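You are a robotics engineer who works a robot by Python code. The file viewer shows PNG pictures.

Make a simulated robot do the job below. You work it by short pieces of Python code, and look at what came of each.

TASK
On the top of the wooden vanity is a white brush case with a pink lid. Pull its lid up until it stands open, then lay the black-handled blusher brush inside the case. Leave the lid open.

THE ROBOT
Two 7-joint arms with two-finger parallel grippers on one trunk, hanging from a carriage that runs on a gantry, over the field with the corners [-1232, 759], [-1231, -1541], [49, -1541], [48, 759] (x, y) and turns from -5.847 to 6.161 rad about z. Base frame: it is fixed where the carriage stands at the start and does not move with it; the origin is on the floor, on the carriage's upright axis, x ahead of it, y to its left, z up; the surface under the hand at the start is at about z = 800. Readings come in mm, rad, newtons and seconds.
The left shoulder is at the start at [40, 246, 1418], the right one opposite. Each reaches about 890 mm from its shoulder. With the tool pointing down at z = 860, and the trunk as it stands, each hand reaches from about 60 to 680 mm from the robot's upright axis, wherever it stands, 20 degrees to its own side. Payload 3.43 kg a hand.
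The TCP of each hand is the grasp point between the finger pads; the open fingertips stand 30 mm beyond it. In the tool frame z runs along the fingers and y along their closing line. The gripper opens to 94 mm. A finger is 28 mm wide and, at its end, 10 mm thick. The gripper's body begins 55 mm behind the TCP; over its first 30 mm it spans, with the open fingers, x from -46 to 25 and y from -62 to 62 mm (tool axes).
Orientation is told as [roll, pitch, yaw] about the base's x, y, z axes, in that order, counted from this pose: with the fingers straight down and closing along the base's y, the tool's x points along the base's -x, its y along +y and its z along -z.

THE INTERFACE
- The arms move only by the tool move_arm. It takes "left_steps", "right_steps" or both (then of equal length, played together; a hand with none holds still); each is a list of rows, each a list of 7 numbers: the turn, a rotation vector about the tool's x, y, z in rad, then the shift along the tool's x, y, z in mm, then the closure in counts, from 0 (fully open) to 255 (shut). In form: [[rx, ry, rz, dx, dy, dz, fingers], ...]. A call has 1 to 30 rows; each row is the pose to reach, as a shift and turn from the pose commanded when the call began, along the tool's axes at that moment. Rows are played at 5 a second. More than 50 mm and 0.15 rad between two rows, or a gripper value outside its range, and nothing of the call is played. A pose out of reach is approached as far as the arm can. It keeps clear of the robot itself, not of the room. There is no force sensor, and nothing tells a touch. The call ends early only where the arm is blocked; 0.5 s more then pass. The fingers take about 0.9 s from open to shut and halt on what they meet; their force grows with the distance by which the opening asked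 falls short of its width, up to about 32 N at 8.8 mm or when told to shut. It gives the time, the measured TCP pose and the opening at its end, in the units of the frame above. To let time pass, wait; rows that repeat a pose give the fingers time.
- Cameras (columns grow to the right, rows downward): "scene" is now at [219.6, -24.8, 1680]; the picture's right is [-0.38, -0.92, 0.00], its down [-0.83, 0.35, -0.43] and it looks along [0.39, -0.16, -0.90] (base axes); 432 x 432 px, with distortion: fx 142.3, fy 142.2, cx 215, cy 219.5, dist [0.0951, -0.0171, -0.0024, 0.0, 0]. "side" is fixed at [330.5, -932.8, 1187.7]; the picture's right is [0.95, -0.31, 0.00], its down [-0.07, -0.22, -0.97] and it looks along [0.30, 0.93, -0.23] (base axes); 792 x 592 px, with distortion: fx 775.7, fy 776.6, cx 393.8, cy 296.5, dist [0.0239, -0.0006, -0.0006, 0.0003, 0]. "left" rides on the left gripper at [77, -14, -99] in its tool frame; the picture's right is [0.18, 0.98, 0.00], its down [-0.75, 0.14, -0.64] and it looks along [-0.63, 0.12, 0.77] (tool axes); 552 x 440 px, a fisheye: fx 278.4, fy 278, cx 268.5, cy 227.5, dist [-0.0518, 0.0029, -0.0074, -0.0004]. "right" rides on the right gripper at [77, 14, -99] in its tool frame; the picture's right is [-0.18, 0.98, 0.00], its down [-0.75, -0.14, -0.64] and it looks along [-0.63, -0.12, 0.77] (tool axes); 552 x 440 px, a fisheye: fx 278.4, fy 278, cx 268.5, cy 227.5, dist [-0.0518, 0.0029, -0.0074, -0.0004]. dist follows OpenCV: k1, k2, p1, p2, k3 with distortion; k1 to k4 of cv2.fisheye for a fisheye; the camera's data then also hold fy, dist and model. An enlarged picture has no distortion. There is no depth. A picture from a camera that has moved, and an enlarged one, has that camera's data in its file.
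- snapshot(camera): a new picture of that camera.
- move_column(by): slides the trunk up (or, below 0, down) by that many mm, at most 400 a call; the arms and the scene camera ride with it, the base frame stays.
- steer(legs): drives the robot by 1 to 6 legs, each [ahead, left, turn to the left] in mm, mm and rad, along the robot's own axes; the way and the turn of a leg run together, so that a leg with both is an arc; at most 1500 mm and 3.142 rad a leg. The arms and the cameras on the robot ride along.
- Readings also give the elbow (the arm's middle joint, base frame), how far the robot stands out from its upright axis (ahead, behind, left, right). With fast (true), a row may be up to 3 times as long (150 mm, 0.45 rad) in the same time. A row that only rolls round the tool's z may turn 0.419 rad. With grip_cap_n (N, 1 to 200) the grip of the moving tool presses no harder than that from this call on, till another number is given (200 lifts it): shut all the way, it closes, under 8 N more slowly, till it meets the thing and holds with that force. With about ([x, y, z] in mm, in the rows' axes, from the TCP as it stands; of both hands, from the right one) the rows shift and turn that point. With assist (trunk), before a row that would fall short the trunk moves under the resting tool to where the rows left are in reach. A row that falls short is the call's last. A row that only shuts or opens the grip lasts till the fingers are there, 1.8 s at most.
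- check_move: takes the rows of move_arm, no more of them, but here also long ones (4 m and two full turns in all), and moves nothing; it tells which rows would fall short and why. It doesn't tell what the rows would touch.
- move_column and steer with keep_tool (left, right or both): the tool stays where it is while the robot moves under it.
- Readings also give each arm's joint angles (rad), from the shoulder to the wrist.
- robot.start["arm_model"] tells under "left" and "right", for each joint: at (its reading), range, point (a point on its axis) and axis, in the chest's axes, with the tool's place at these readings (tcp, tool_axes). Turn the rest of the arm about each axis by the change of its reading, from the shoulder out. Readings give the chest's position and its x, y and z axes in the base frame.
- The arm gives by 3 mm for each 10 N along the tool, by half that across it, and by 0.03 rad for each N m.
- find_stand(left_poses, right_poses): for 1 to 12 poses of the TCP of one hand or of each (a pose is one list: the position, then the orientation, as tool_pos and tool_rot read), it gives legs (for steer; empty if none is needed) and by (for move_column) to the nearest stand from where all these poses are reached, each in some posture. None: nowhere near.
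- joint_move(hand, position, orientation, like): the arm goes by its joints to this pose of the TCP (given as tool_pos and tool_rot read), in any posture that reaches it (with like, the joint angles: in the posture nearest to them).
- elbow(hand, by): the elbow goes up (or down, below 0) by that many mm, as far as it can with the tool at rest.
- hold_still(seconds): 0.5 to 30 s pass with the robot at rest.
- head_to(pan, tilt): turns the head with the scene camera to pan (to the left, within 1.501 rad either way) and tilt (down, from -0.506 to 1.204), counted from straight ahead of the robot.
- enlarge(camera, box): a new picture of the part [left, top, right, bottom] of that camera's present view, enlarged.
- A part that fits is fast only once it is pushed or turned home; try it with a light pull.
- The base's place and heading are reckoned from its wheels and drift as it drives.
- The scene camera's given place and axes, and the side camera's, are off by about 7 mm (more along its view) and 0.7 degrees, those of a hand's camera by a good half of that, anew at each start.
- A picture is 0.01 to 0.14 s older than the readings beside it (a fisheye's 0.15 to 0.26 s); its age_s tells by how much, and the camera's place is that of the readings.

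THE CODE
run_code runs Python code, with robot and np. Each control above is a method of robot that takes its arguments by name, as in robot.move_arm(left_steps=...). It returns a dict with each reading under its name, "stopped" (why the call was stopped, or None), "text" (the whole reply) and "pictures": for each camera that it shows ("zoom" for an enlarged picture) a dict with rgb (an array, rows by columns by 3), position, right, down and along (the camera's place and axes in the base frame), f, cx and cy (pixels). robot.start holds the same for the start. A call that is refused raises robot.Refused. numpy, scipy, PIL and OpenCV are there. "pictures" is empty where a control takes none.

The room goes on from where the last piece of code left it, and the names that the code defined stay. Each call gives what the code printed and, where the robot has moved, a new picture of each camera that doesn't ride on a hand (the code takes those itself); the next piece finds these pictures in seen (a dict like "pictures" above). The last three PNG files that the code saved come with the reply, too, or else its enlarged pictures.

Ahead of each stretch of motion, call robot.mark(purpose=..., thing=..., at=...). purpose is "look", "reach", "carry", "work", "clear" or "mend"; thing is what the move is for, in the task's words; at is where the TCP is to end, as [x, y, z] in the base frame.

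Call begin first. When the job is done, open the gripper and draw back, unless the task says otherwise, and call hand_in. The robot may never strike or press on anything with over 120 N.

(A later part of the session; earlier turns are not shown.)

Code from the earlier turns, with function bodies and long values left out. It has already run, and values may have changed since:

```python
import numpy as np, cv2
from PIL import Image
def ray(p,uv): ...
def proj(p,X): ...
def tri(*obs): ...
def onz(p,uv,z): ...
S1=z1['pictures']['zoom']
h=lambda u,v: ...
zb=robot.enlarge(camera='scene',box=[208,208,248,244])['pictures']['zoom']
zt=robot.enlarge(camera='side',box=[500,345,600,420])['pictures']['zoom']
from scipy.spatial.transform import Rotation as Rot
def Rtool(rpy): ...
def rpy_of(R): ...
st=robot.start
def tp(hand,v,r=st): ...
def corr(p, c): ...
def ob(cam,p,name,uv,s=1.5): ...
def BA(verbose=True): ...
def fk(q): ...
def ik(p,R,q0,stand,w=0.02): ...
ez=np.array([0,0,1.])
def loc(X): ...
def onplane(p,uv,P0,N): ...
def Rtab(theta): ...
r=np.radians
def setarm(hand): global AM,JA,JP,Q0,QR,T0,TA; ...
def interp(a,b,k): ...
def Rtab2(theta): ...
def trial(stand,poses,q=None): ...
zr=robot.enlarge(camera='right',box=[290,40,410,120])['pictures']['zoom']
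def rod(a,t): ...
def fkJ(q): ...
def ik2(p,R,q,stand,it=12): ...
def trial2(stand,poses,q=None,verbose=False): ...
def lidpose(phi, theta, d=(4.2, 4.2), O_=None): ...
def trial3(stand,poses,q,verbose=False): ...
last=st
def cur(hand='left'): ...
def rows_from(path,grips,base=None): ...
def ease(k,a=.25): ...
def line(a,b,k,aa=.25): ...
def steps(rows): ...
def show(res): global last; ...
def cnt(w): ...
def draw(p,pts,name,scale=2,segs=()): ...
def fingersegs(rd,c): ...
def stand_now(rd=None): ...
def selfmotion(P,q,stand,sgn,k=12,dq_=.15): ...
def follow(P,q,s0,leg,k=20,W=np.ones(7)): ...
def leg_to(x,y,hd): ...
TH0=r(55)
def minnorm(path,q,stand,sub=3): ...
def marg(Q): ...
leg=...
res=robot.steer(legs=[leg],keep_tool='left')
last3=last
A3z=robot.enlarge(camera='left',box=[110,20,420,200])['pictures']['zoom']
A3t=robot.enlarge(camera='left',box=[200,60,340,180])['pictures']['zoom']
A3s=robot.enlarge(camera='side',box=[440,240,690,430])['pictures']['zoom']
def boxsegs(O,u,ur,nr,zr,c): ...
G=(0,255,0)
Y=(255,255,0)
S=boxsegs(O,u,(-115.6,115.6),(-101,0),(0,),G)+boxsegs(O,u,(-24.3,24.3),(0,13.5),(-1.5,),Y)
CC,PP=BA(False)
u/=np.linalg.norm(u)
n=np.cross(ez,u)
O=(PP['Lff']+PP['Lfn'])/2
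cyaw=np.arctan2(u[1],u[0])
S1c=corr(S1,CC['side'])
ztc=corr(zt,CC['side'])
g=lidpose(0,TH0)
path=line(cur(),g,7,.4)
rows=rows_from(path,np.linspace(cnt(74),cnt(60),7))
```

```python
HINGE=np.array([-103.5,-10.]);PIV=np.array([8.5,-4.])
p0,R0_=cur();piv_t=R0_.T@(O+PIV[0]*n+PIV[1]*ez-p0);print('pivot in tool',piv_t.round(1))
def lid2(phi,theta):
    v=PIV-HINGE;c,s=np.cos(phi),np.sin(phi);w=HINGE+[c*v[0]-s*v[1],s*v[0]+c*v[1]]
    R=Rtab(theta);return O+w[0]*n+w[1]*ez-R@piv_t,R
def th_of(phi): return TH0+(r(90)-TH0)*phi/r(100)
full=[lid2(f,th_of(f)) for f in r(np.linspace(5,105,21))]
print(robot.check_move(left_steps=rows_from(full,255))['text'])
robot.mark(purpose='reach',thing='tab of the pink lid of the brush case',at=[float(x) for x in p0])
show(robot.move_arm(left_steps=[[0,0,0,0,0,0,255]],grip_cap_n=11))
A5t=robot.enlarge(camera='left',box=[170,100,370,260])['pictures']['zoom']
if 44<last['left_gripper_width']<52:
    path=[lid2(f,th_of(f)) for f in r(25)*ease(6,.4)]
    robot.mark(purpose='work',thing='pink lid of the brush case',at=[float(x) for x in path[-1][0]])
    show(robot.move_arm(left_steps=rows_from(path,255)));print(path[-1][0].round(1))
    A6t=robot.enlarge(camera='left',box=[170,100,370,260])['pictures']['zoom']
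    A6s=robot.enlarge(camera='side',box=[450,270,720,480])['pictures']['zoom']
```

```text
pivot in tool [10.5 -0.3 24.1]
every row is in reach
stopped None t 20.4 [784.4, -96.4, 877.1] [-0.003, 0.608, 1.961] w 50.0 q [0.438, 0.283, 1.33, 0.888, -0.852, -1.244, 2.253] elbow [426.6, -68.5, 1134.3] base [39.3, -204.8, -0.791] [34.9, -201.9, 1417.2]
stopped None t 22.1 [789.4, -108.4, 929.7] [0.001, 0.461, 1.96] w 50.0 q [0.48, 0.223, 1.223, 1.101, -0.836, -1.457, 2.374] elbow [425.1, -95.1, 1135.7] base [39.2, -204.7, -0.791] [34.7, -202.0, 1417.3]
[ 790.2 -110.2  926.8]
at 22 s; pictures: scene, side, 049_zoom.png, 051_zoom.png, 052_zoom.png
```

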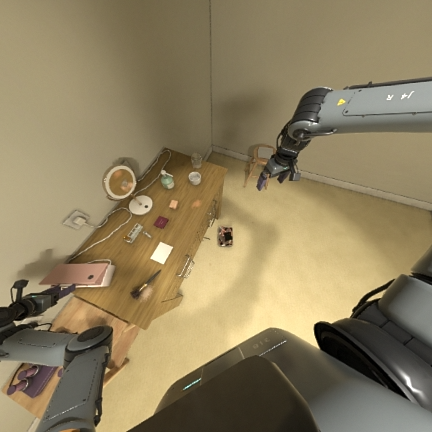

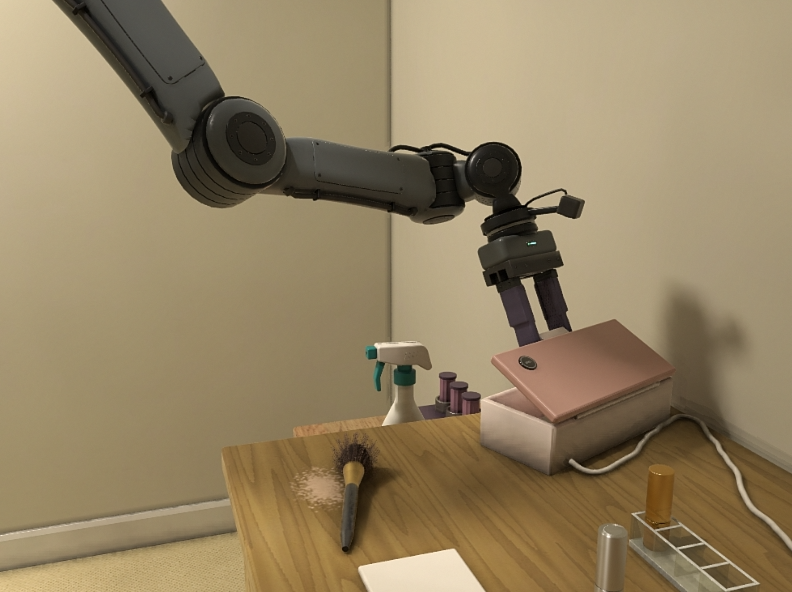

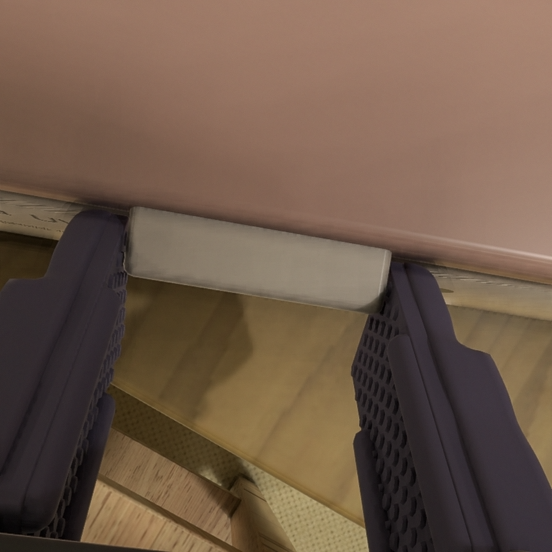

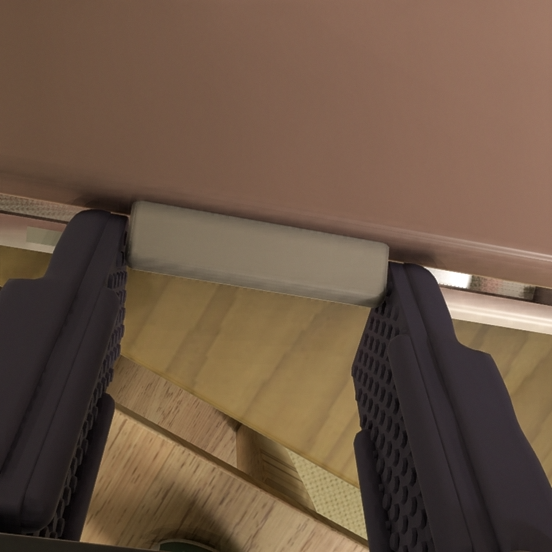

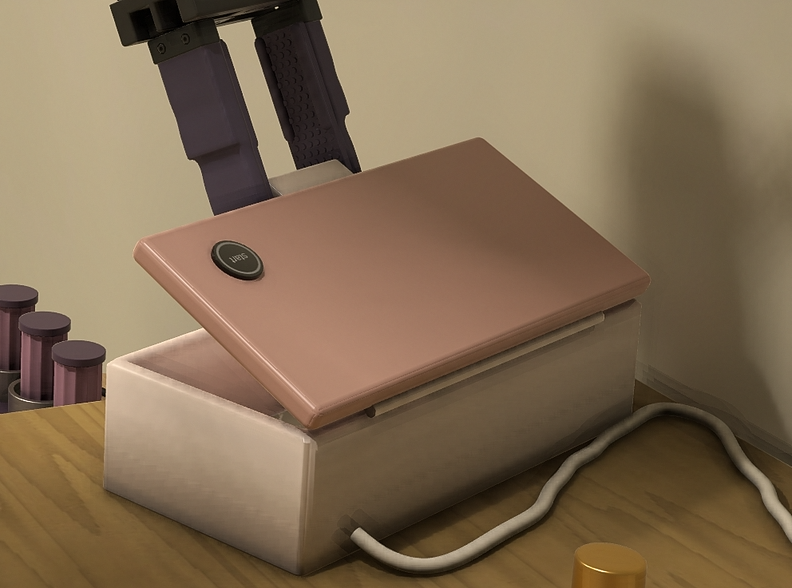

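```python
def lidpt(a,b,z,phi,H=None,sh=(0,0)):
    H=HINGE if H is None else H
    v=np.array([b,z])-H;c,s=np.cos(phi),np.sin(phi);w=H+[c*v[0]-s*v[1],s*v[0]+c*v[1]]+np.array(sh);return O+a*u+w[0]*n+w[1]*ez
def lidsegs(phi,c,H=None):
    S=[]
    for z in(0,-10):
        P=[lidpt(a,b,z,phi,H) for a,b in[(-116.3,0),(116.3,0),(116.3,-101.7),(-116.3,-101.7)]];S+=[(P[i],P[(i+1)%4],c) for i in range(4)]
    P=[lidpt(a,b,-1.5,phi,H) for a,b in[(-25,0),(25,0),(25,14),(-25,14)]];S+=[(P[i],P[(i+1)%4],c) for i in range(4)]
    return S
base_segs=lambda:boxsegs(O,u,(-117,117),(-102.3,.7),(-11.5,-68.7),Y)
def endface(pic,uvs): return [loc(onplane(corr(pic,CC['side']),uv,O-116.3*u,u))[1:] for uv in uvs]
print('now  ',endface(A6s,[(137,241),(319,408),(104,488),(300,575),(236,257)]))
print('start',endface(S1,[(81,226),(315,312),(75,407),(304,509)]))
B0=st['pictures']['side']['rgb'];B1=seen['side']['rgb']
draw(corr(A6s,CC['side']),[],'o1.png',1.5,lidsegs(r(25),G)+base_segs()+fingersegs(last,(0,255,255)))
draw(corr(A6t,CC['left']),[],'o2.png',1.5,lidsegs(r(25),G)+base_segs()+fingersegs(last,(0,255,255)))
```

```text
now   [array([-11.5,  42.8]), array([-105. ,    0.5]), array([  3. , -69.6]), array([-100.1,  -69.7]), array([-62.5,  49.1])]
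start [array([ 0.6, -0.1]), array([-102.1,   -0. ]), array([  1.2, -69.1]), array([-101.7,  -69.5])]
at 22 s; pictures: o1.png, o2.png
```

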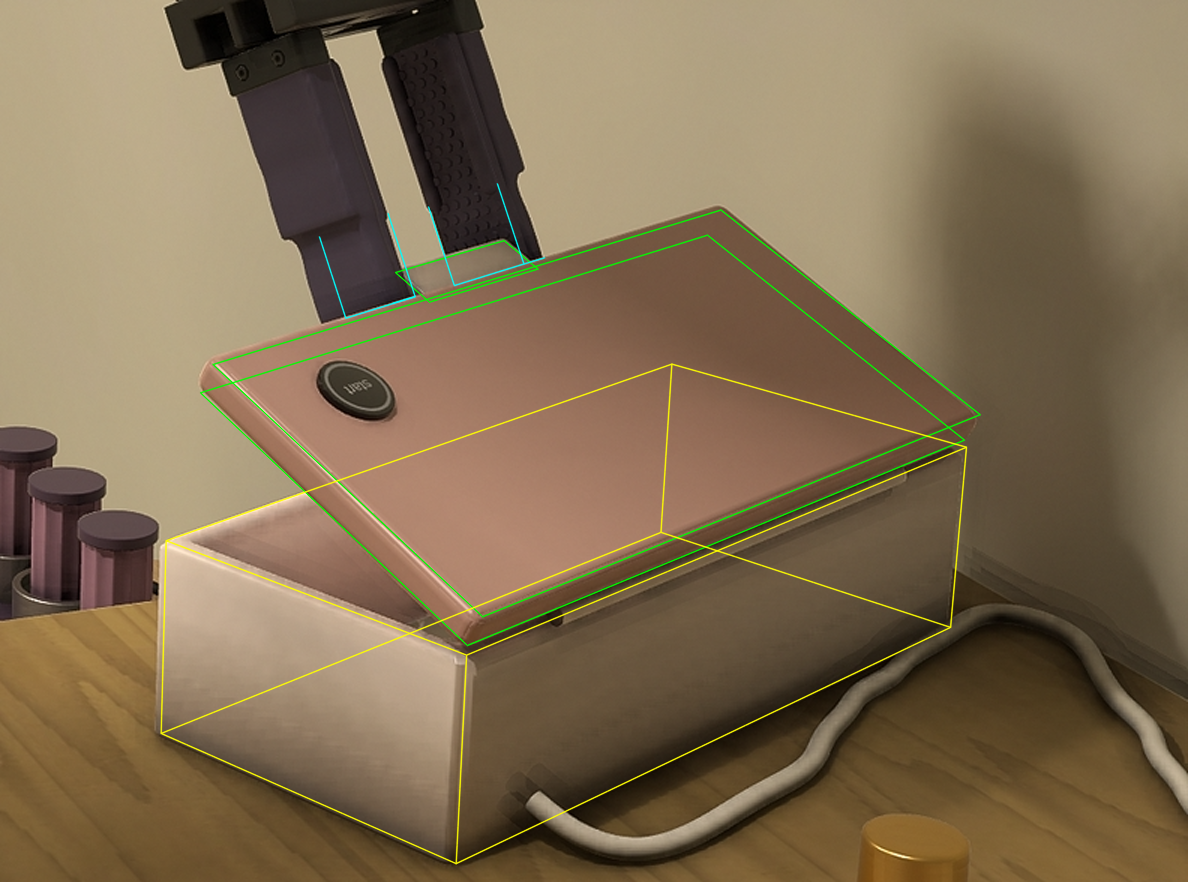

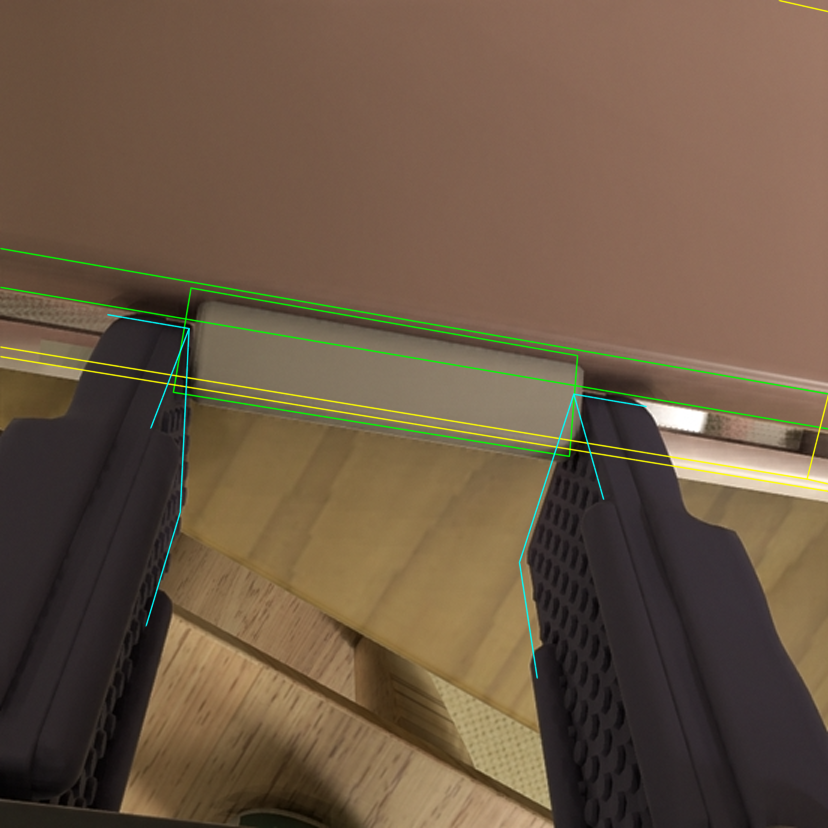

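```python
O0=O.copy();O=O0+1.7*n
p0,R0_=cur();piv_t=np.array([11.3,-.3,24.3]);pv=p0+R0_@piv_t-O;pv=np.array([pv@n,pv@ez])-HINGE
rad0=np.linalg.norm(pv);a0=np.arctan2(pv[1],pv[0]);aP=np.arctan2(*(PIV-HINGE)[::-1]);print('radius',rad0,'lid angle',np.degrees(a0-aP))
def lid3(phi,theta,rad):
    w=HINGE+rad*np.array([np.cos(phi+aP),np.sin(phi+aP)]);R=Rtab(theta)
    return O+w[0]*n+w[1]*ez-R@piv_t,R
f0=a0-aP;T=ease(12,.25)
path=[lid3(f0+(r(85)-f0)*t,th_of(r(25))+(r(86)-th_of(r(25)))*t,rad0-1.5*t) for t in T]
rows=rows_from(path,255);print(steps(rows),robot.check_move(left_steps=rows)['text'])
robot.mark(purpose='work',thing='pink lid of the brush case',at=[float(x) for x in path[-1][0]])
show(robot.move_arm(left_steps=rows));print(path[-1][0].round(1))
A7t=robot.enlarge(camera='left',box=[170,100,370,260])['pictures']['zoom']
A7s=robot.enlarge(camera='side',box=[450,230,760,480])['pictures']['zoom']
draw(corr(A7s,CC['side']),[],'o1.png',1.5,lidsegs(r(85),G)+base_segs()+fingersegs(last,(0,255,255)))
draw(corr(A7t,CC['left']),[],'o2.png',1.5,lidsegs(r(85),G)+fingersegs(last,(0,255,255)))
A7=robot.snapshot(camera='left')['pictures']['left'];Image.fromarray(A7['rgb']).resize((1104,880),Image.LANCZOS).save('o3.png')
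```

```text
radius 113.12848800449902 lid angle 26.54163426422519
(np.float64(12.7), np.float64(0.039)) every row is in reach
stopped None t 24.7 [829.1, -204.5, 993.0] [0.0, 0.066, 1.959] w 50.0 q [0.639, 0.358, 0.564, 0.93, -0.513, -1.621, 2.602] elbow [480.4, -107.3, 1184.7] base [39.3, -204.7, -0.791] [34.9, -202.0, 1417.2]
[ 828.3 -203.3  992.1]
at 25 s; pictures: scene, side, o1.png, o2.png, o3.png
```

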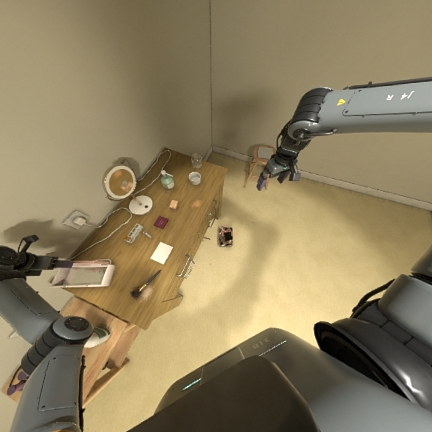

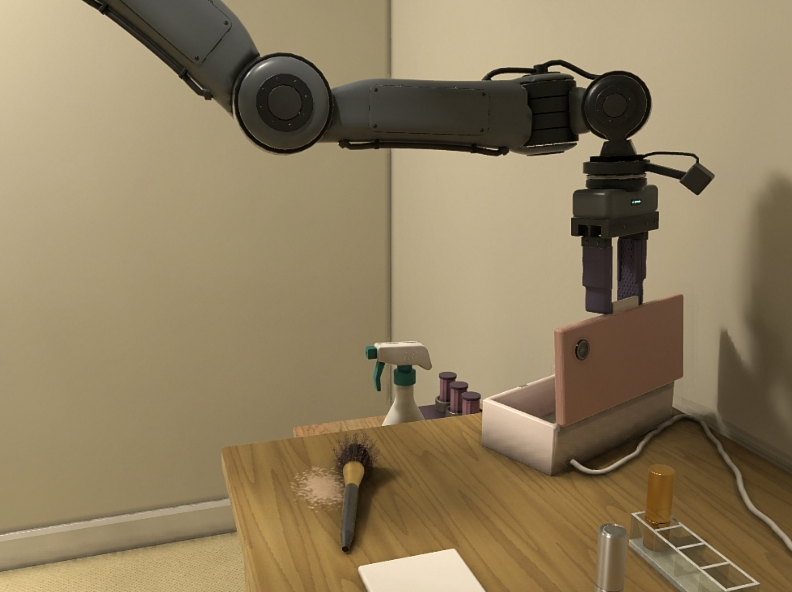

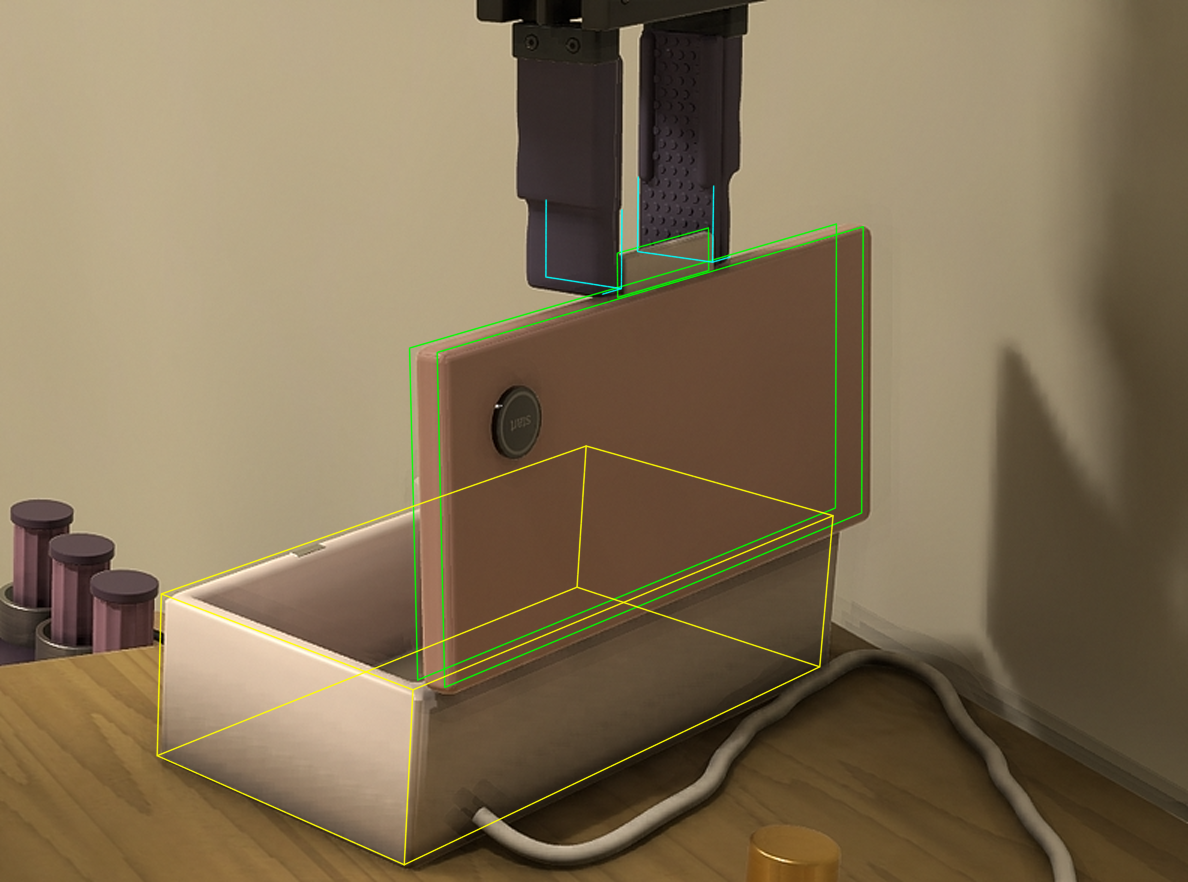

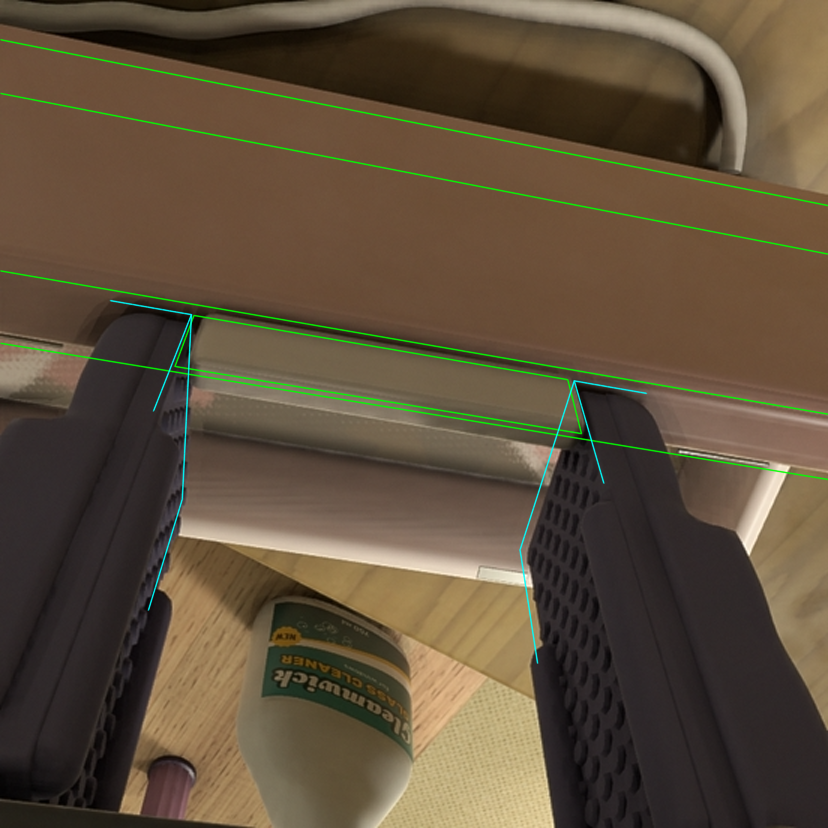

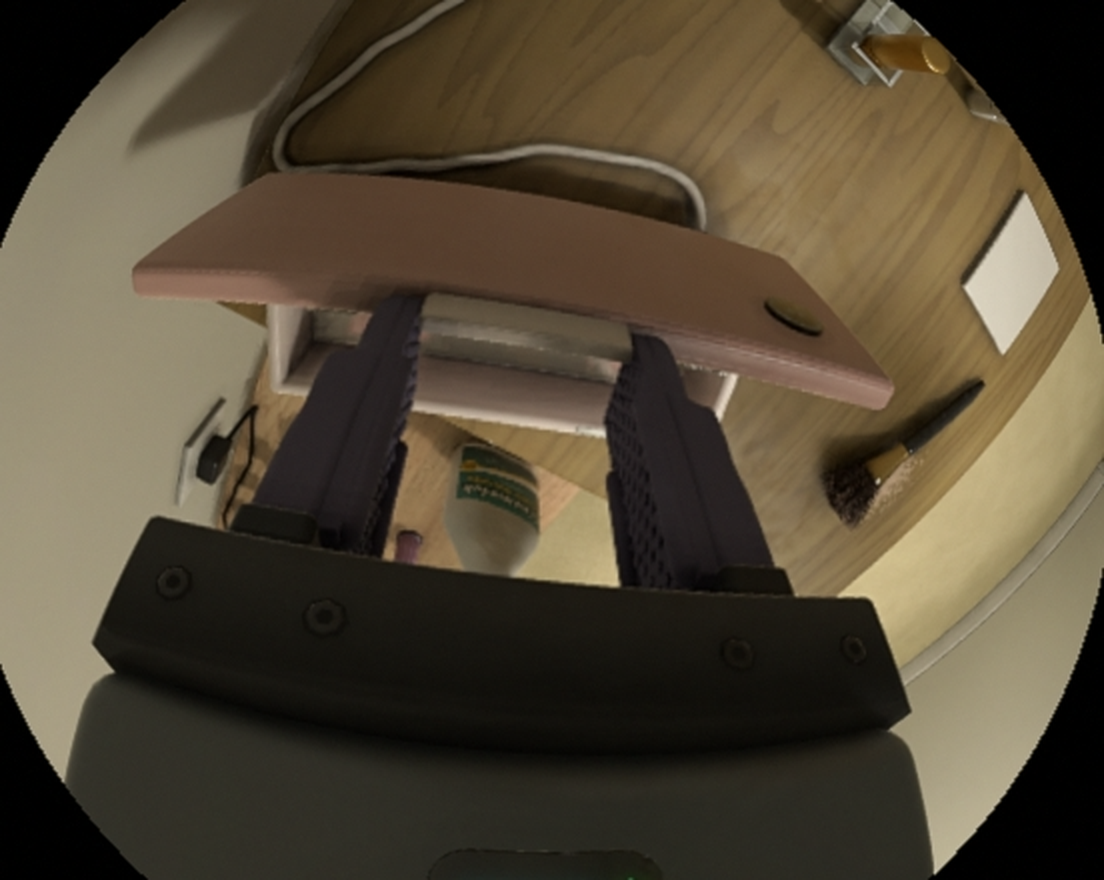

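```python
ZT=O0[2]-68.7
A7c=corr(A7s,CC['side']);s15=lambda a,b:((a+.5)/1.5-.5,(b+.5)/1.5-.5)
print('table back edge',[onz(A7c,s15(*uv),ZT) for uv in [(838,624),(1100,760)]],onz(corr(A3z,CC['left']),h(68,551),ZT),onz(corr(A3z,CC['left']),h(385,0),ZT))
print('now  ',endface(A7s,[s15(441,353),s15(447,690),s15(161,755),s15(407,866)]))
O=O0.copy();HINGE=np.array([-102.5,-11.])
for f in(95,100,105,110):print(f,'far lid corner',lidpt(116.3,0,0,r(f)).round())
p0,R0_=cur();pv=p0+R0_@piv_t-O;pv=np.array([pv@n,pv@ez])-HINGE
rad0=np.linalg.norm(pv);a0=np.arctan2(pv[1],pv[0]);aP=np.arctan2(*(PIV-HINGE)[::-1]);f0=a0-aP;print('radius',rad0,'lid angle',np.degrees(f0))
path=[lid3(f0+(r(100)-f0)*t,r(86)+r(8)*t,rad0-1.*t) for t in ease(5,.4)]
rows=rows_from(path,255);print(steps(rows),robot.check_move(left_steps=rows)['text'])
robot.mark(purpose='work',thing='pink lid of the brush case',at=[float(x) for x in path[-1][0]])
show(robot.move_arm(left_steps=rows));print(path[-1][0].round(1))
A8t=robot.enlarge(camera='left',box=[170,100,370,260])['pictures']['zoom']
A8s=robot.enlarge(camera='side',box=[450,230,760,480])['pictures']['zoom']
draw(corr(A8s,CC['side']),[],'o1.png',1.5,lidsegs(r(100),G)+base_segs())
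draw(corr(A8t,CC['left']),[],'o2.png',1.5,[])
A8=robot.snapshot(camera='left')['pictures']['left'];Image.fromarray(A8['rgb']).resize((1104,880),Image.LANCZOS).save('o3.png')
```

```text
table back edge [array([ 974.7, -141.7,  798.4]), array([ 980.6, -268.6,  798.4])] [975.5 -79.5 798.4] [ 976.4 -300.3  798.4]
now   [array([-106.,   94.]), array([-114.4,   -8. ]), array([ -0.6, -68.4]), array([-103. ,  -69.3])]
95 far lid corner [ 950. -194.  957.]
100 far lid corner [ 954. -202.  955.]
105 far lid corner [ 957. -210.  952.]
110 far lid corner [ 960. -217.  949.]
radius 113.47101771971622 lid angle 84.81011796256516
(np.float64(9.2), np.float64(0.039)) every row is in reach
stopped None t 26.1 [842.2, -234.9, 993.2] [-0.001, -0.068, 1.959] w 50.0 q [0.81, 0.417, 0.302, 0.644, -0.379, -1.571, 2.613] elbow [517.3, -124.1, 1228.4] base [39.3, -204.7, -0.791] [35.0, -202.0, 1417.2]
[ 841.4 -235.   990.4]
at 26 s; pictures: scene, side, o1.png, o2.png, o3.png
```

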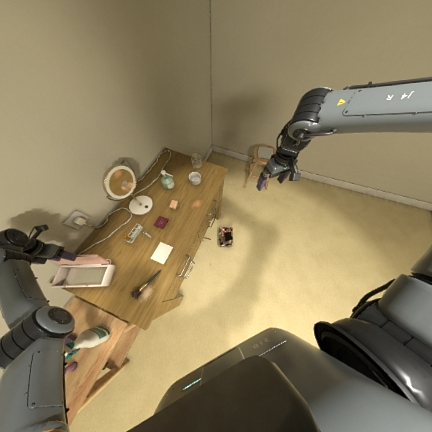

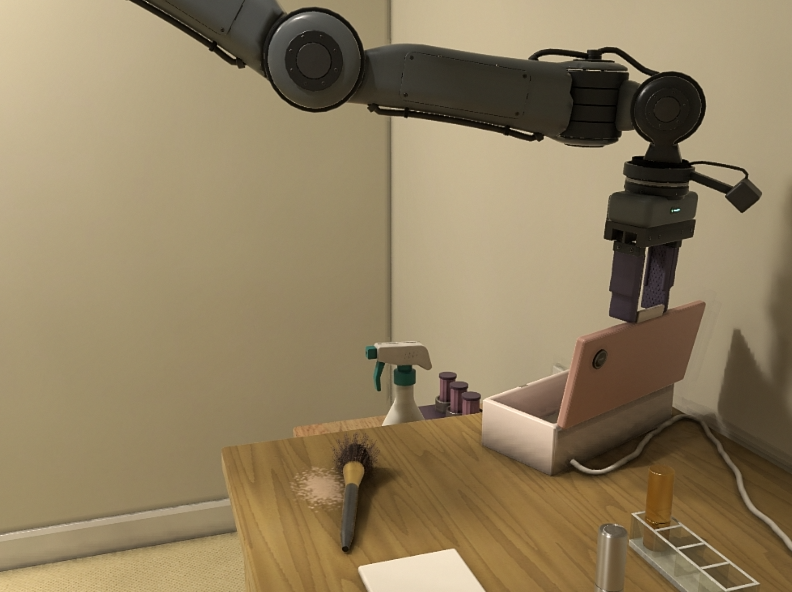

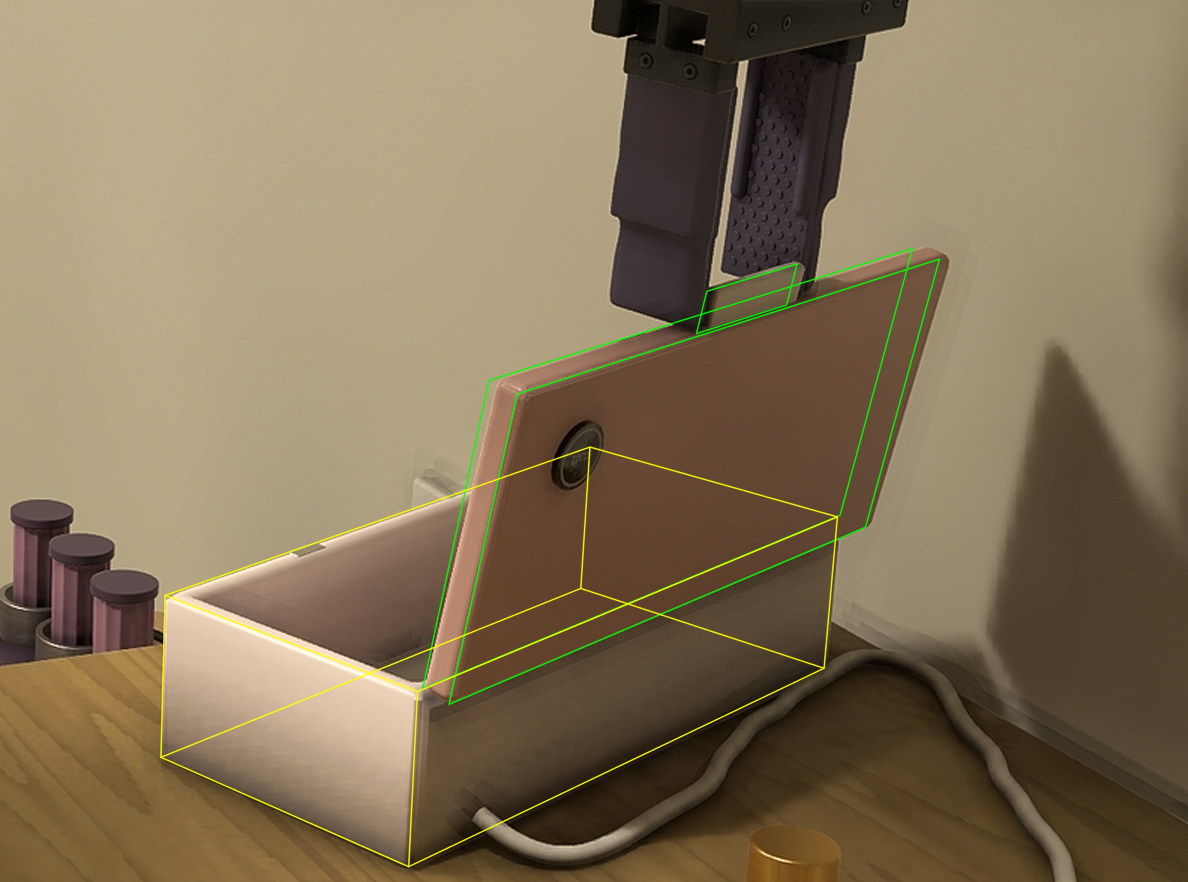

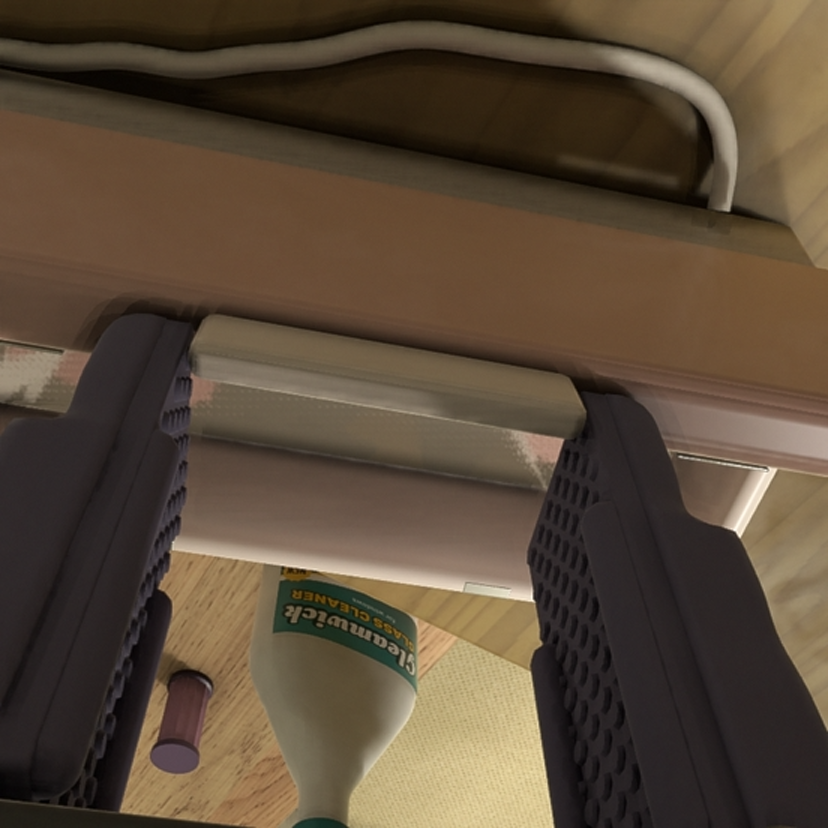

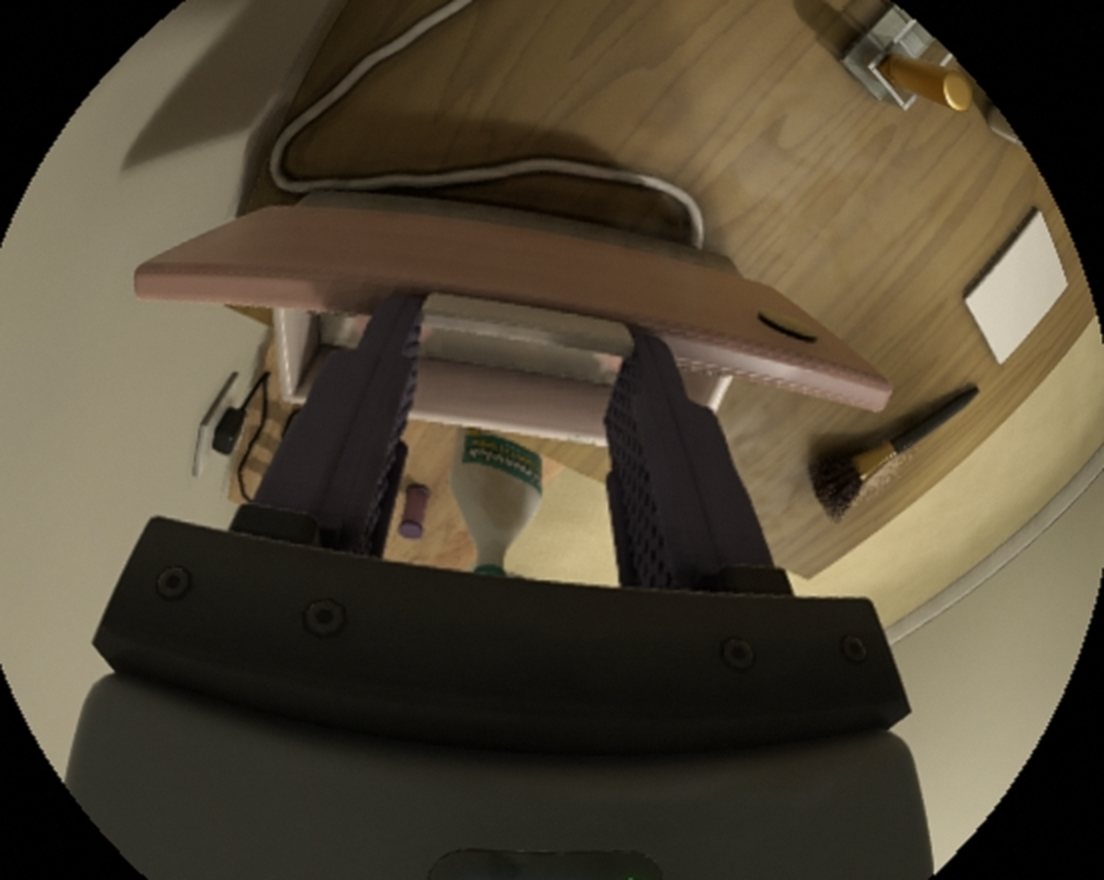

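```python
robot.mark(purpose='clear',thing='pink lid of the brush case',at=[float(x) for x in last['left_tool_pos']])
show(robot.move_arm(left_steps=[[0,0,0,0,0,0,int(cnt(64))]]))
import time;time.sleep(1.0)
A9s=robot.enlarge(camera='side',box=[450,230,760,480])['pictures']['zoom']
C9=robot.enlarge(camera='scene',box=[40,235,125,305])['pictures']['zoom']
B9=robot.enlarge(camera='scene',box=[120,260,172,310])['pictures']['zoom']
A9b=robot.enlarge(camera='left',box=[395,175,505,275])['pictures']['zoom']
draw(corr(A9s,CC['side']),[],'o1.png',1.5,lidsegs(r(100),G)+base_segs())
draw(C9,[],'o2.png',2.2,[])
draw(corr(A9b,CC['left']),[(PP[k],G) for k in('bend','bfer','bhead')],'o3.png',1.5,[])
```

```text
stopped None t 26.9 [842.5, -234.7, 992.4] [-0.001, -0.066, 1.961] w 63.9 q [0.81, 0.419, 0.302, 0.642, -0.377, -1.569, 2.613] elbow [517.3, -124.1, 1228.4] base [39.3, -204.7, -0.791] [35.2, -201.9, 1417.2]
at 27 s; pictures: scene, side, o1.png, o2.png, o3.png
```

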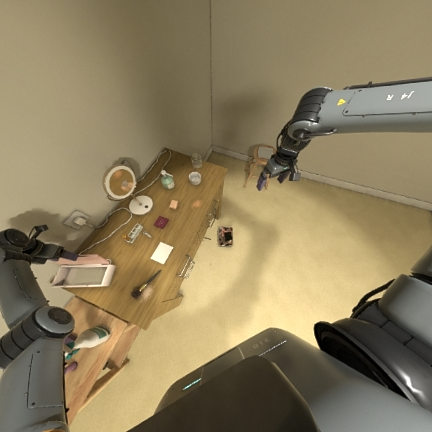

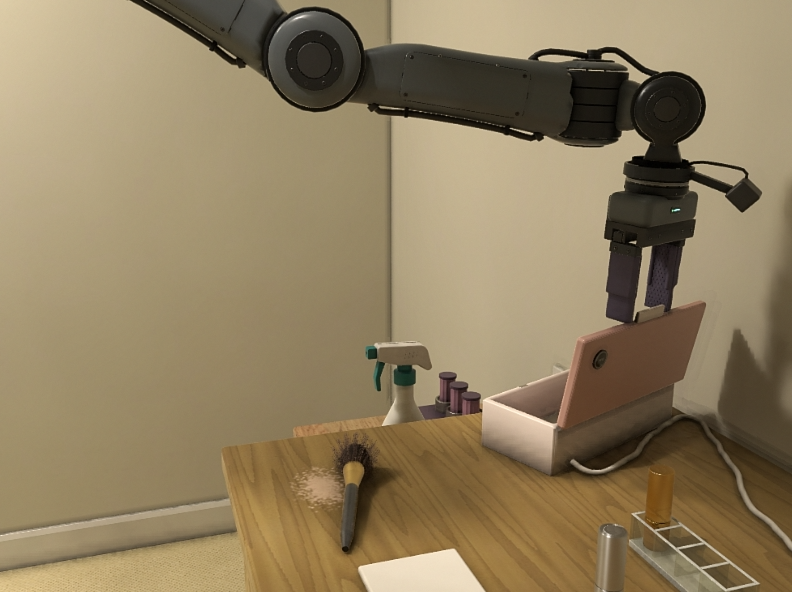

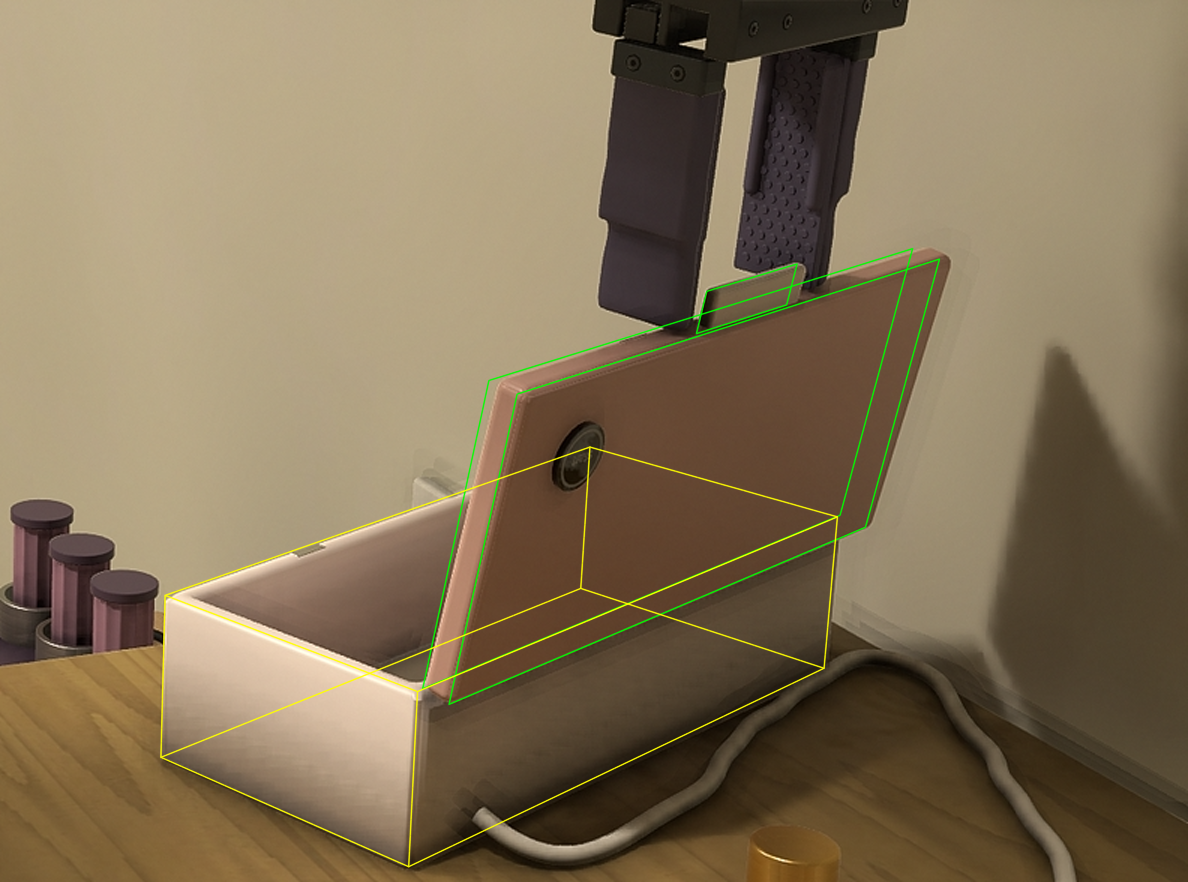

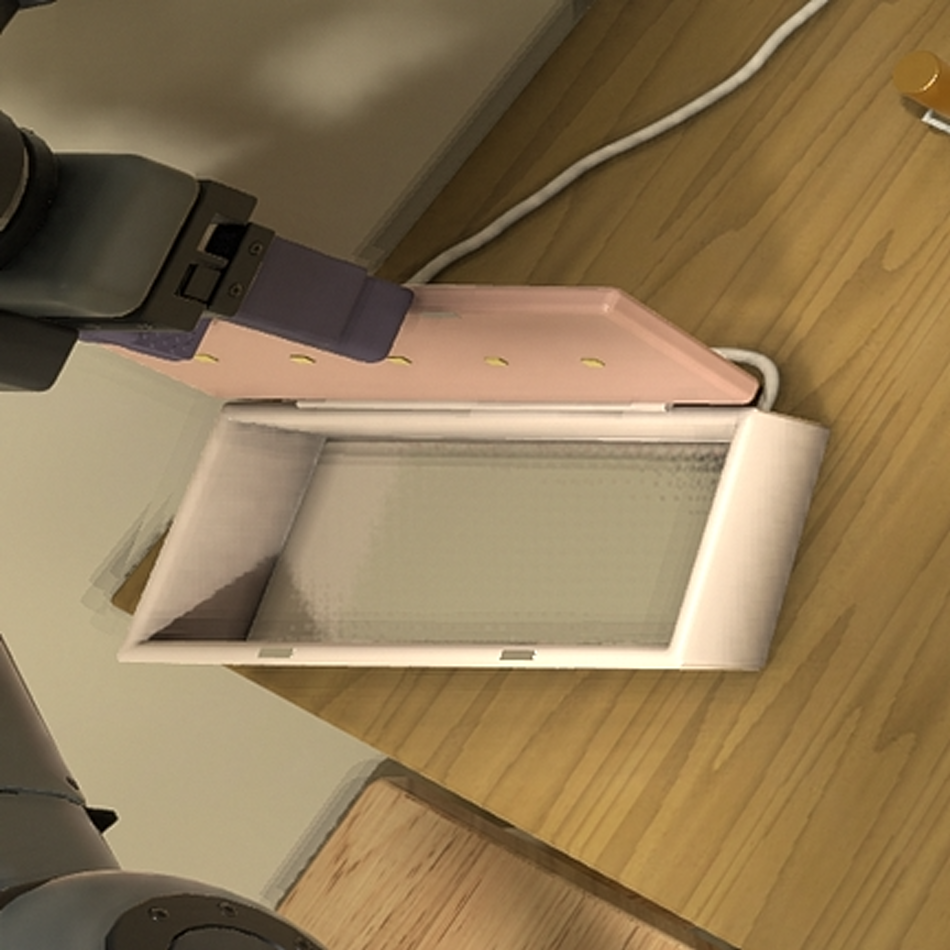

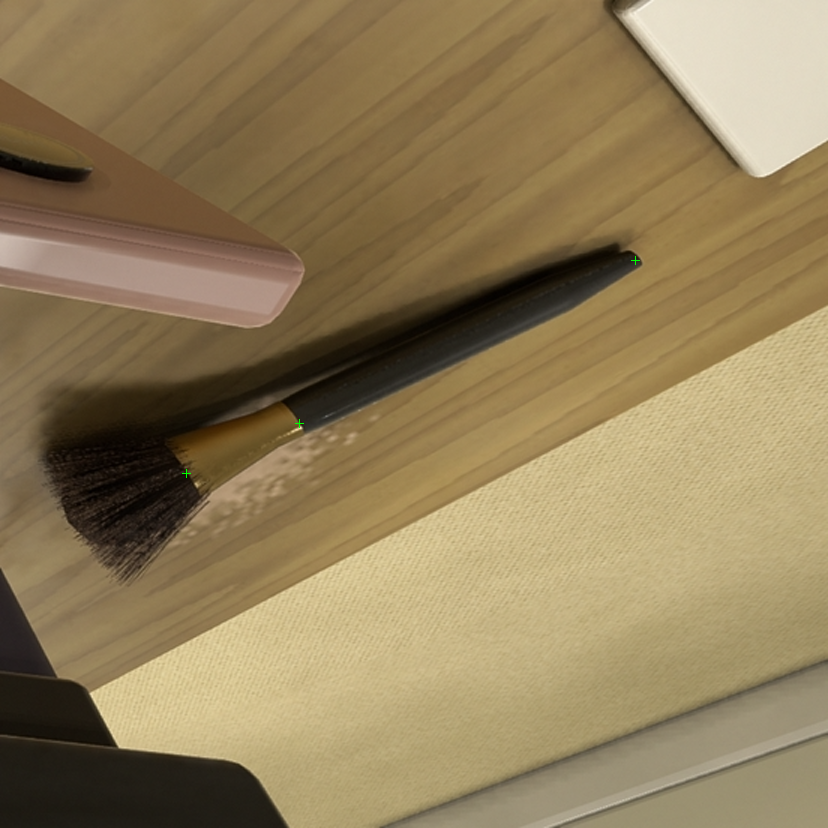

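```python
s22=lambda a,b:((a+.5)/2.2-.5,(b+.5)/2.2-.5)
C9c=corr(C9,CC['scene'])
rimz=O[2]-11.5
print('rim outer',[loc(onz(C9c,s22(*uv),rimz)) for uv in[(119,659),(681,668),(757,410),(226,404)]])
print('rim inner',[loc(onz(C9c,s22(*uv),rimz)) for uv in[(137,641),(668,649),(742,419)]])
far=loc(onz(C9c,s22(137,641),rimz))[0]
print('floor at far wall',[loc(onplane(C9c,s22(*uv),O+far*u,u)) for uv in[(325,438),(247,639)]])
print('side view floor/front wall',[loc(onplane(corr(A9s,CC['side']),s15(*uv),O-5*n,n)) for uv in[(380,662),(420,648)]])
ob('left',A9b,'bend',s15(635,258),1.5);ob('left',A9b,'bfer',s15(294,416),1.5);ob('left',A9b,'bhead',s15(188,463),3)
ob('right',zr,'bend',(64,287),2);ob('right',zr,'bfer',(260,317),2);ob('right',zr,'bhead',(333,328),3)
ob('right',zr,'btip',(408,345),6);ob('left',A9b,'btip',s15(75,520),8);ob('scene',zb,'btip',(80,216),4)
CC,PP=BA(False)
for k in('bend','bfer','bhead','btip','Bfn','Bbn','tcorner','Lfn','Lff'):print(k,PP[k].round(1))
bd=PP['bhead']-PP['bend'];byaw=np.arctan2(bd[1],bd[0]);print('yaw',np.degrees(byaw),'slope',np.degrees(np.arcsin(bd[2]/np.linalg.norm(bd))),'len',np.linalg.norm(PP['btip']-PP['bend']),np.linalg.norm(PP['bfer']-PP['bend']))
zrc=corr(zr,CC['right'])
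print('handle dia',np.linalg.norm(onz(zrc,(264,302),811)-onz(zrc,(257,333),811)),'head width',np.linalg.norm(onz(zrc,(428,280),818)-onz(zrc,(372,405),818)))
```

```text
rim outer [array([118.1,  -2.3, -11.5]), array([-115.7,    0.4,  -11.5]), array([-116.2, -103.7,  -11.5]), array([ 117.1, -105.3,  -11.5])]
rim inner [array([113.7,  -9.2, -11.5]), array([-108. ,   -6.9,  -11.5]), array([-110.8,  -99.8,  -11.5])]
floor at far wall [array([113.7, -97.4, -62.6]), array([113.7, -11.4, -62.3])]
side view floor/front wall [array([-10.8,  -5. , -62.4]), array([ 11.6,  -5. , -63.2])]
bend [ 480.3 -336.2  801.3]
bfer [ 510.9 -244.9  808.7]
bhead [ 521.7 -211.1  811.7]
btip [ 535.7 -173.2  813.9]
Bfn [ 687.8 -168.3  798.3]
Bbn [ 727.5 -263.2  797.9]
tcorner [398.3 -81.7 798.1]
Lfn [ 688.8 -168.6  866.8]
Lff [904.  -80.5 867.2]
yaw 71.69555064300745 slope 4.5073449073706 len 172.67811525439652 96.62464825351287
handle dia 12.865457628860332 head width 53.50037383046963
at 27 s; pictures: none, as the robot has not moved
```

```python
from scipy.interpolate import BSpline
def curve(ctrl,Ra,Rb,k,aa=.25,rot=(0,1)):
    ctrl=np.array(ctrl,float);m=len(ctrl);d=min(3,m-1)
    sp=BSpline(np.r_[np.zeros(d),np.linspace(0,1,m-d+1),np.ones(d)],ctrl,d)
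    P=sp(np.linspace(0,1,400));s=np.r_[0,np.cumsum(np.linalg.norm(np.diff(P,axis=0),axis=1))];s/=s[-1]
    w=Rot.from_matrix(Rb@Ra.T).as_rotvec();out=[]
    for t in ease(k,aa):
        a=np.clip((t-rot[0])/(rot[1]-rot[0]),0,1);a=a*a*(3-2*a)
        out.append((np.array([np.interp(t,s,P[:,i]) for i in range(3)]),Rot.from_rotvec(w*a).as_matrix()@Ra))
    return out
bdir=(PP['bhead']-PP['bend']);bdir/=np.linalg.norm(bdir)
gp=PP['bend']+80*bdir;Rg=Rtool([0,0,byaw]);print('grasp on axis',gp.round(1))
p0,R0_=cur();above=np.array([gp[0],gp[1],880.])
path=curve([p0,p0+[-3,5,38],p0+[-60,15,45],[560,-252,1000],above+[0,0,55],above],R0_,Rg,19,.25,(.08,.95))
grips=np.interp(np.arange(19),[0,5,14],[cnt(64),cnt(64),cnt(40)])
rows=rows_from(path,grips);print(steps(rows));print([loc(p).tolist() for p,R in path[:7]])
t=robot.check_move(left_steps=rows)['text'];print(t)
if 'every row is in reach' in t:
    robot.mark(purpose='reach',thing='black-handled blusher brush',at=[float(x) for x in above])
    show(robot.move_arm(left_steps=rows))
    lastB=last
    B1=robot.enlarge(camera='left',box=[150,10,400,260])['pictures']['zoom']
    B1s=robot.enlarge(camera='side',box=[250,340,450,570])['pictures']['zoom']
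    bs=[(PP['bend'],PP['btip'],G)];bp=[(PP[k],Y) for k in('bend','bfer','bhead')]+[(gp,(255,0,0))]
    draw(corr(B1,CC['left']),bp,'o1.png',2,bs+fingersegs(last,(0,255,255)))
    draw(corr(B1s,CC['side']),bp,'o2.png',1.5,bs+fingersegs(last,(0,255,255)))
```

```text
grasp on axis [ 505.3 -260.5  807.6]
(np.float64(27.8), np.float64(0.079))
[[0.6, -118.8, 129.8], [-1.8, -115.6, 142.4], [-13.0, -107.6, 157.0], [-34.7, -96.5, 163.4], [-60.3, -86.1, 163.4], [-86.4, -77.0, 161.0], [-112.7, -68.9, 157.5]]
every row is in reach
stopped None t 31.2 [501.5, -258.9, 876.3] [0.006, 0.0, 1.246] w 39.8 q [-0.129, -0.086, 0.305, 1.768, -0.641, -1.635, 2.356] elbow [215.2, -62.5, 1076.9] base [39.2, -204.7, -0.791] [34.7, -202.0, 1417.0]
at 31 s; pictures: scene, side, o1.png, o2.png
```

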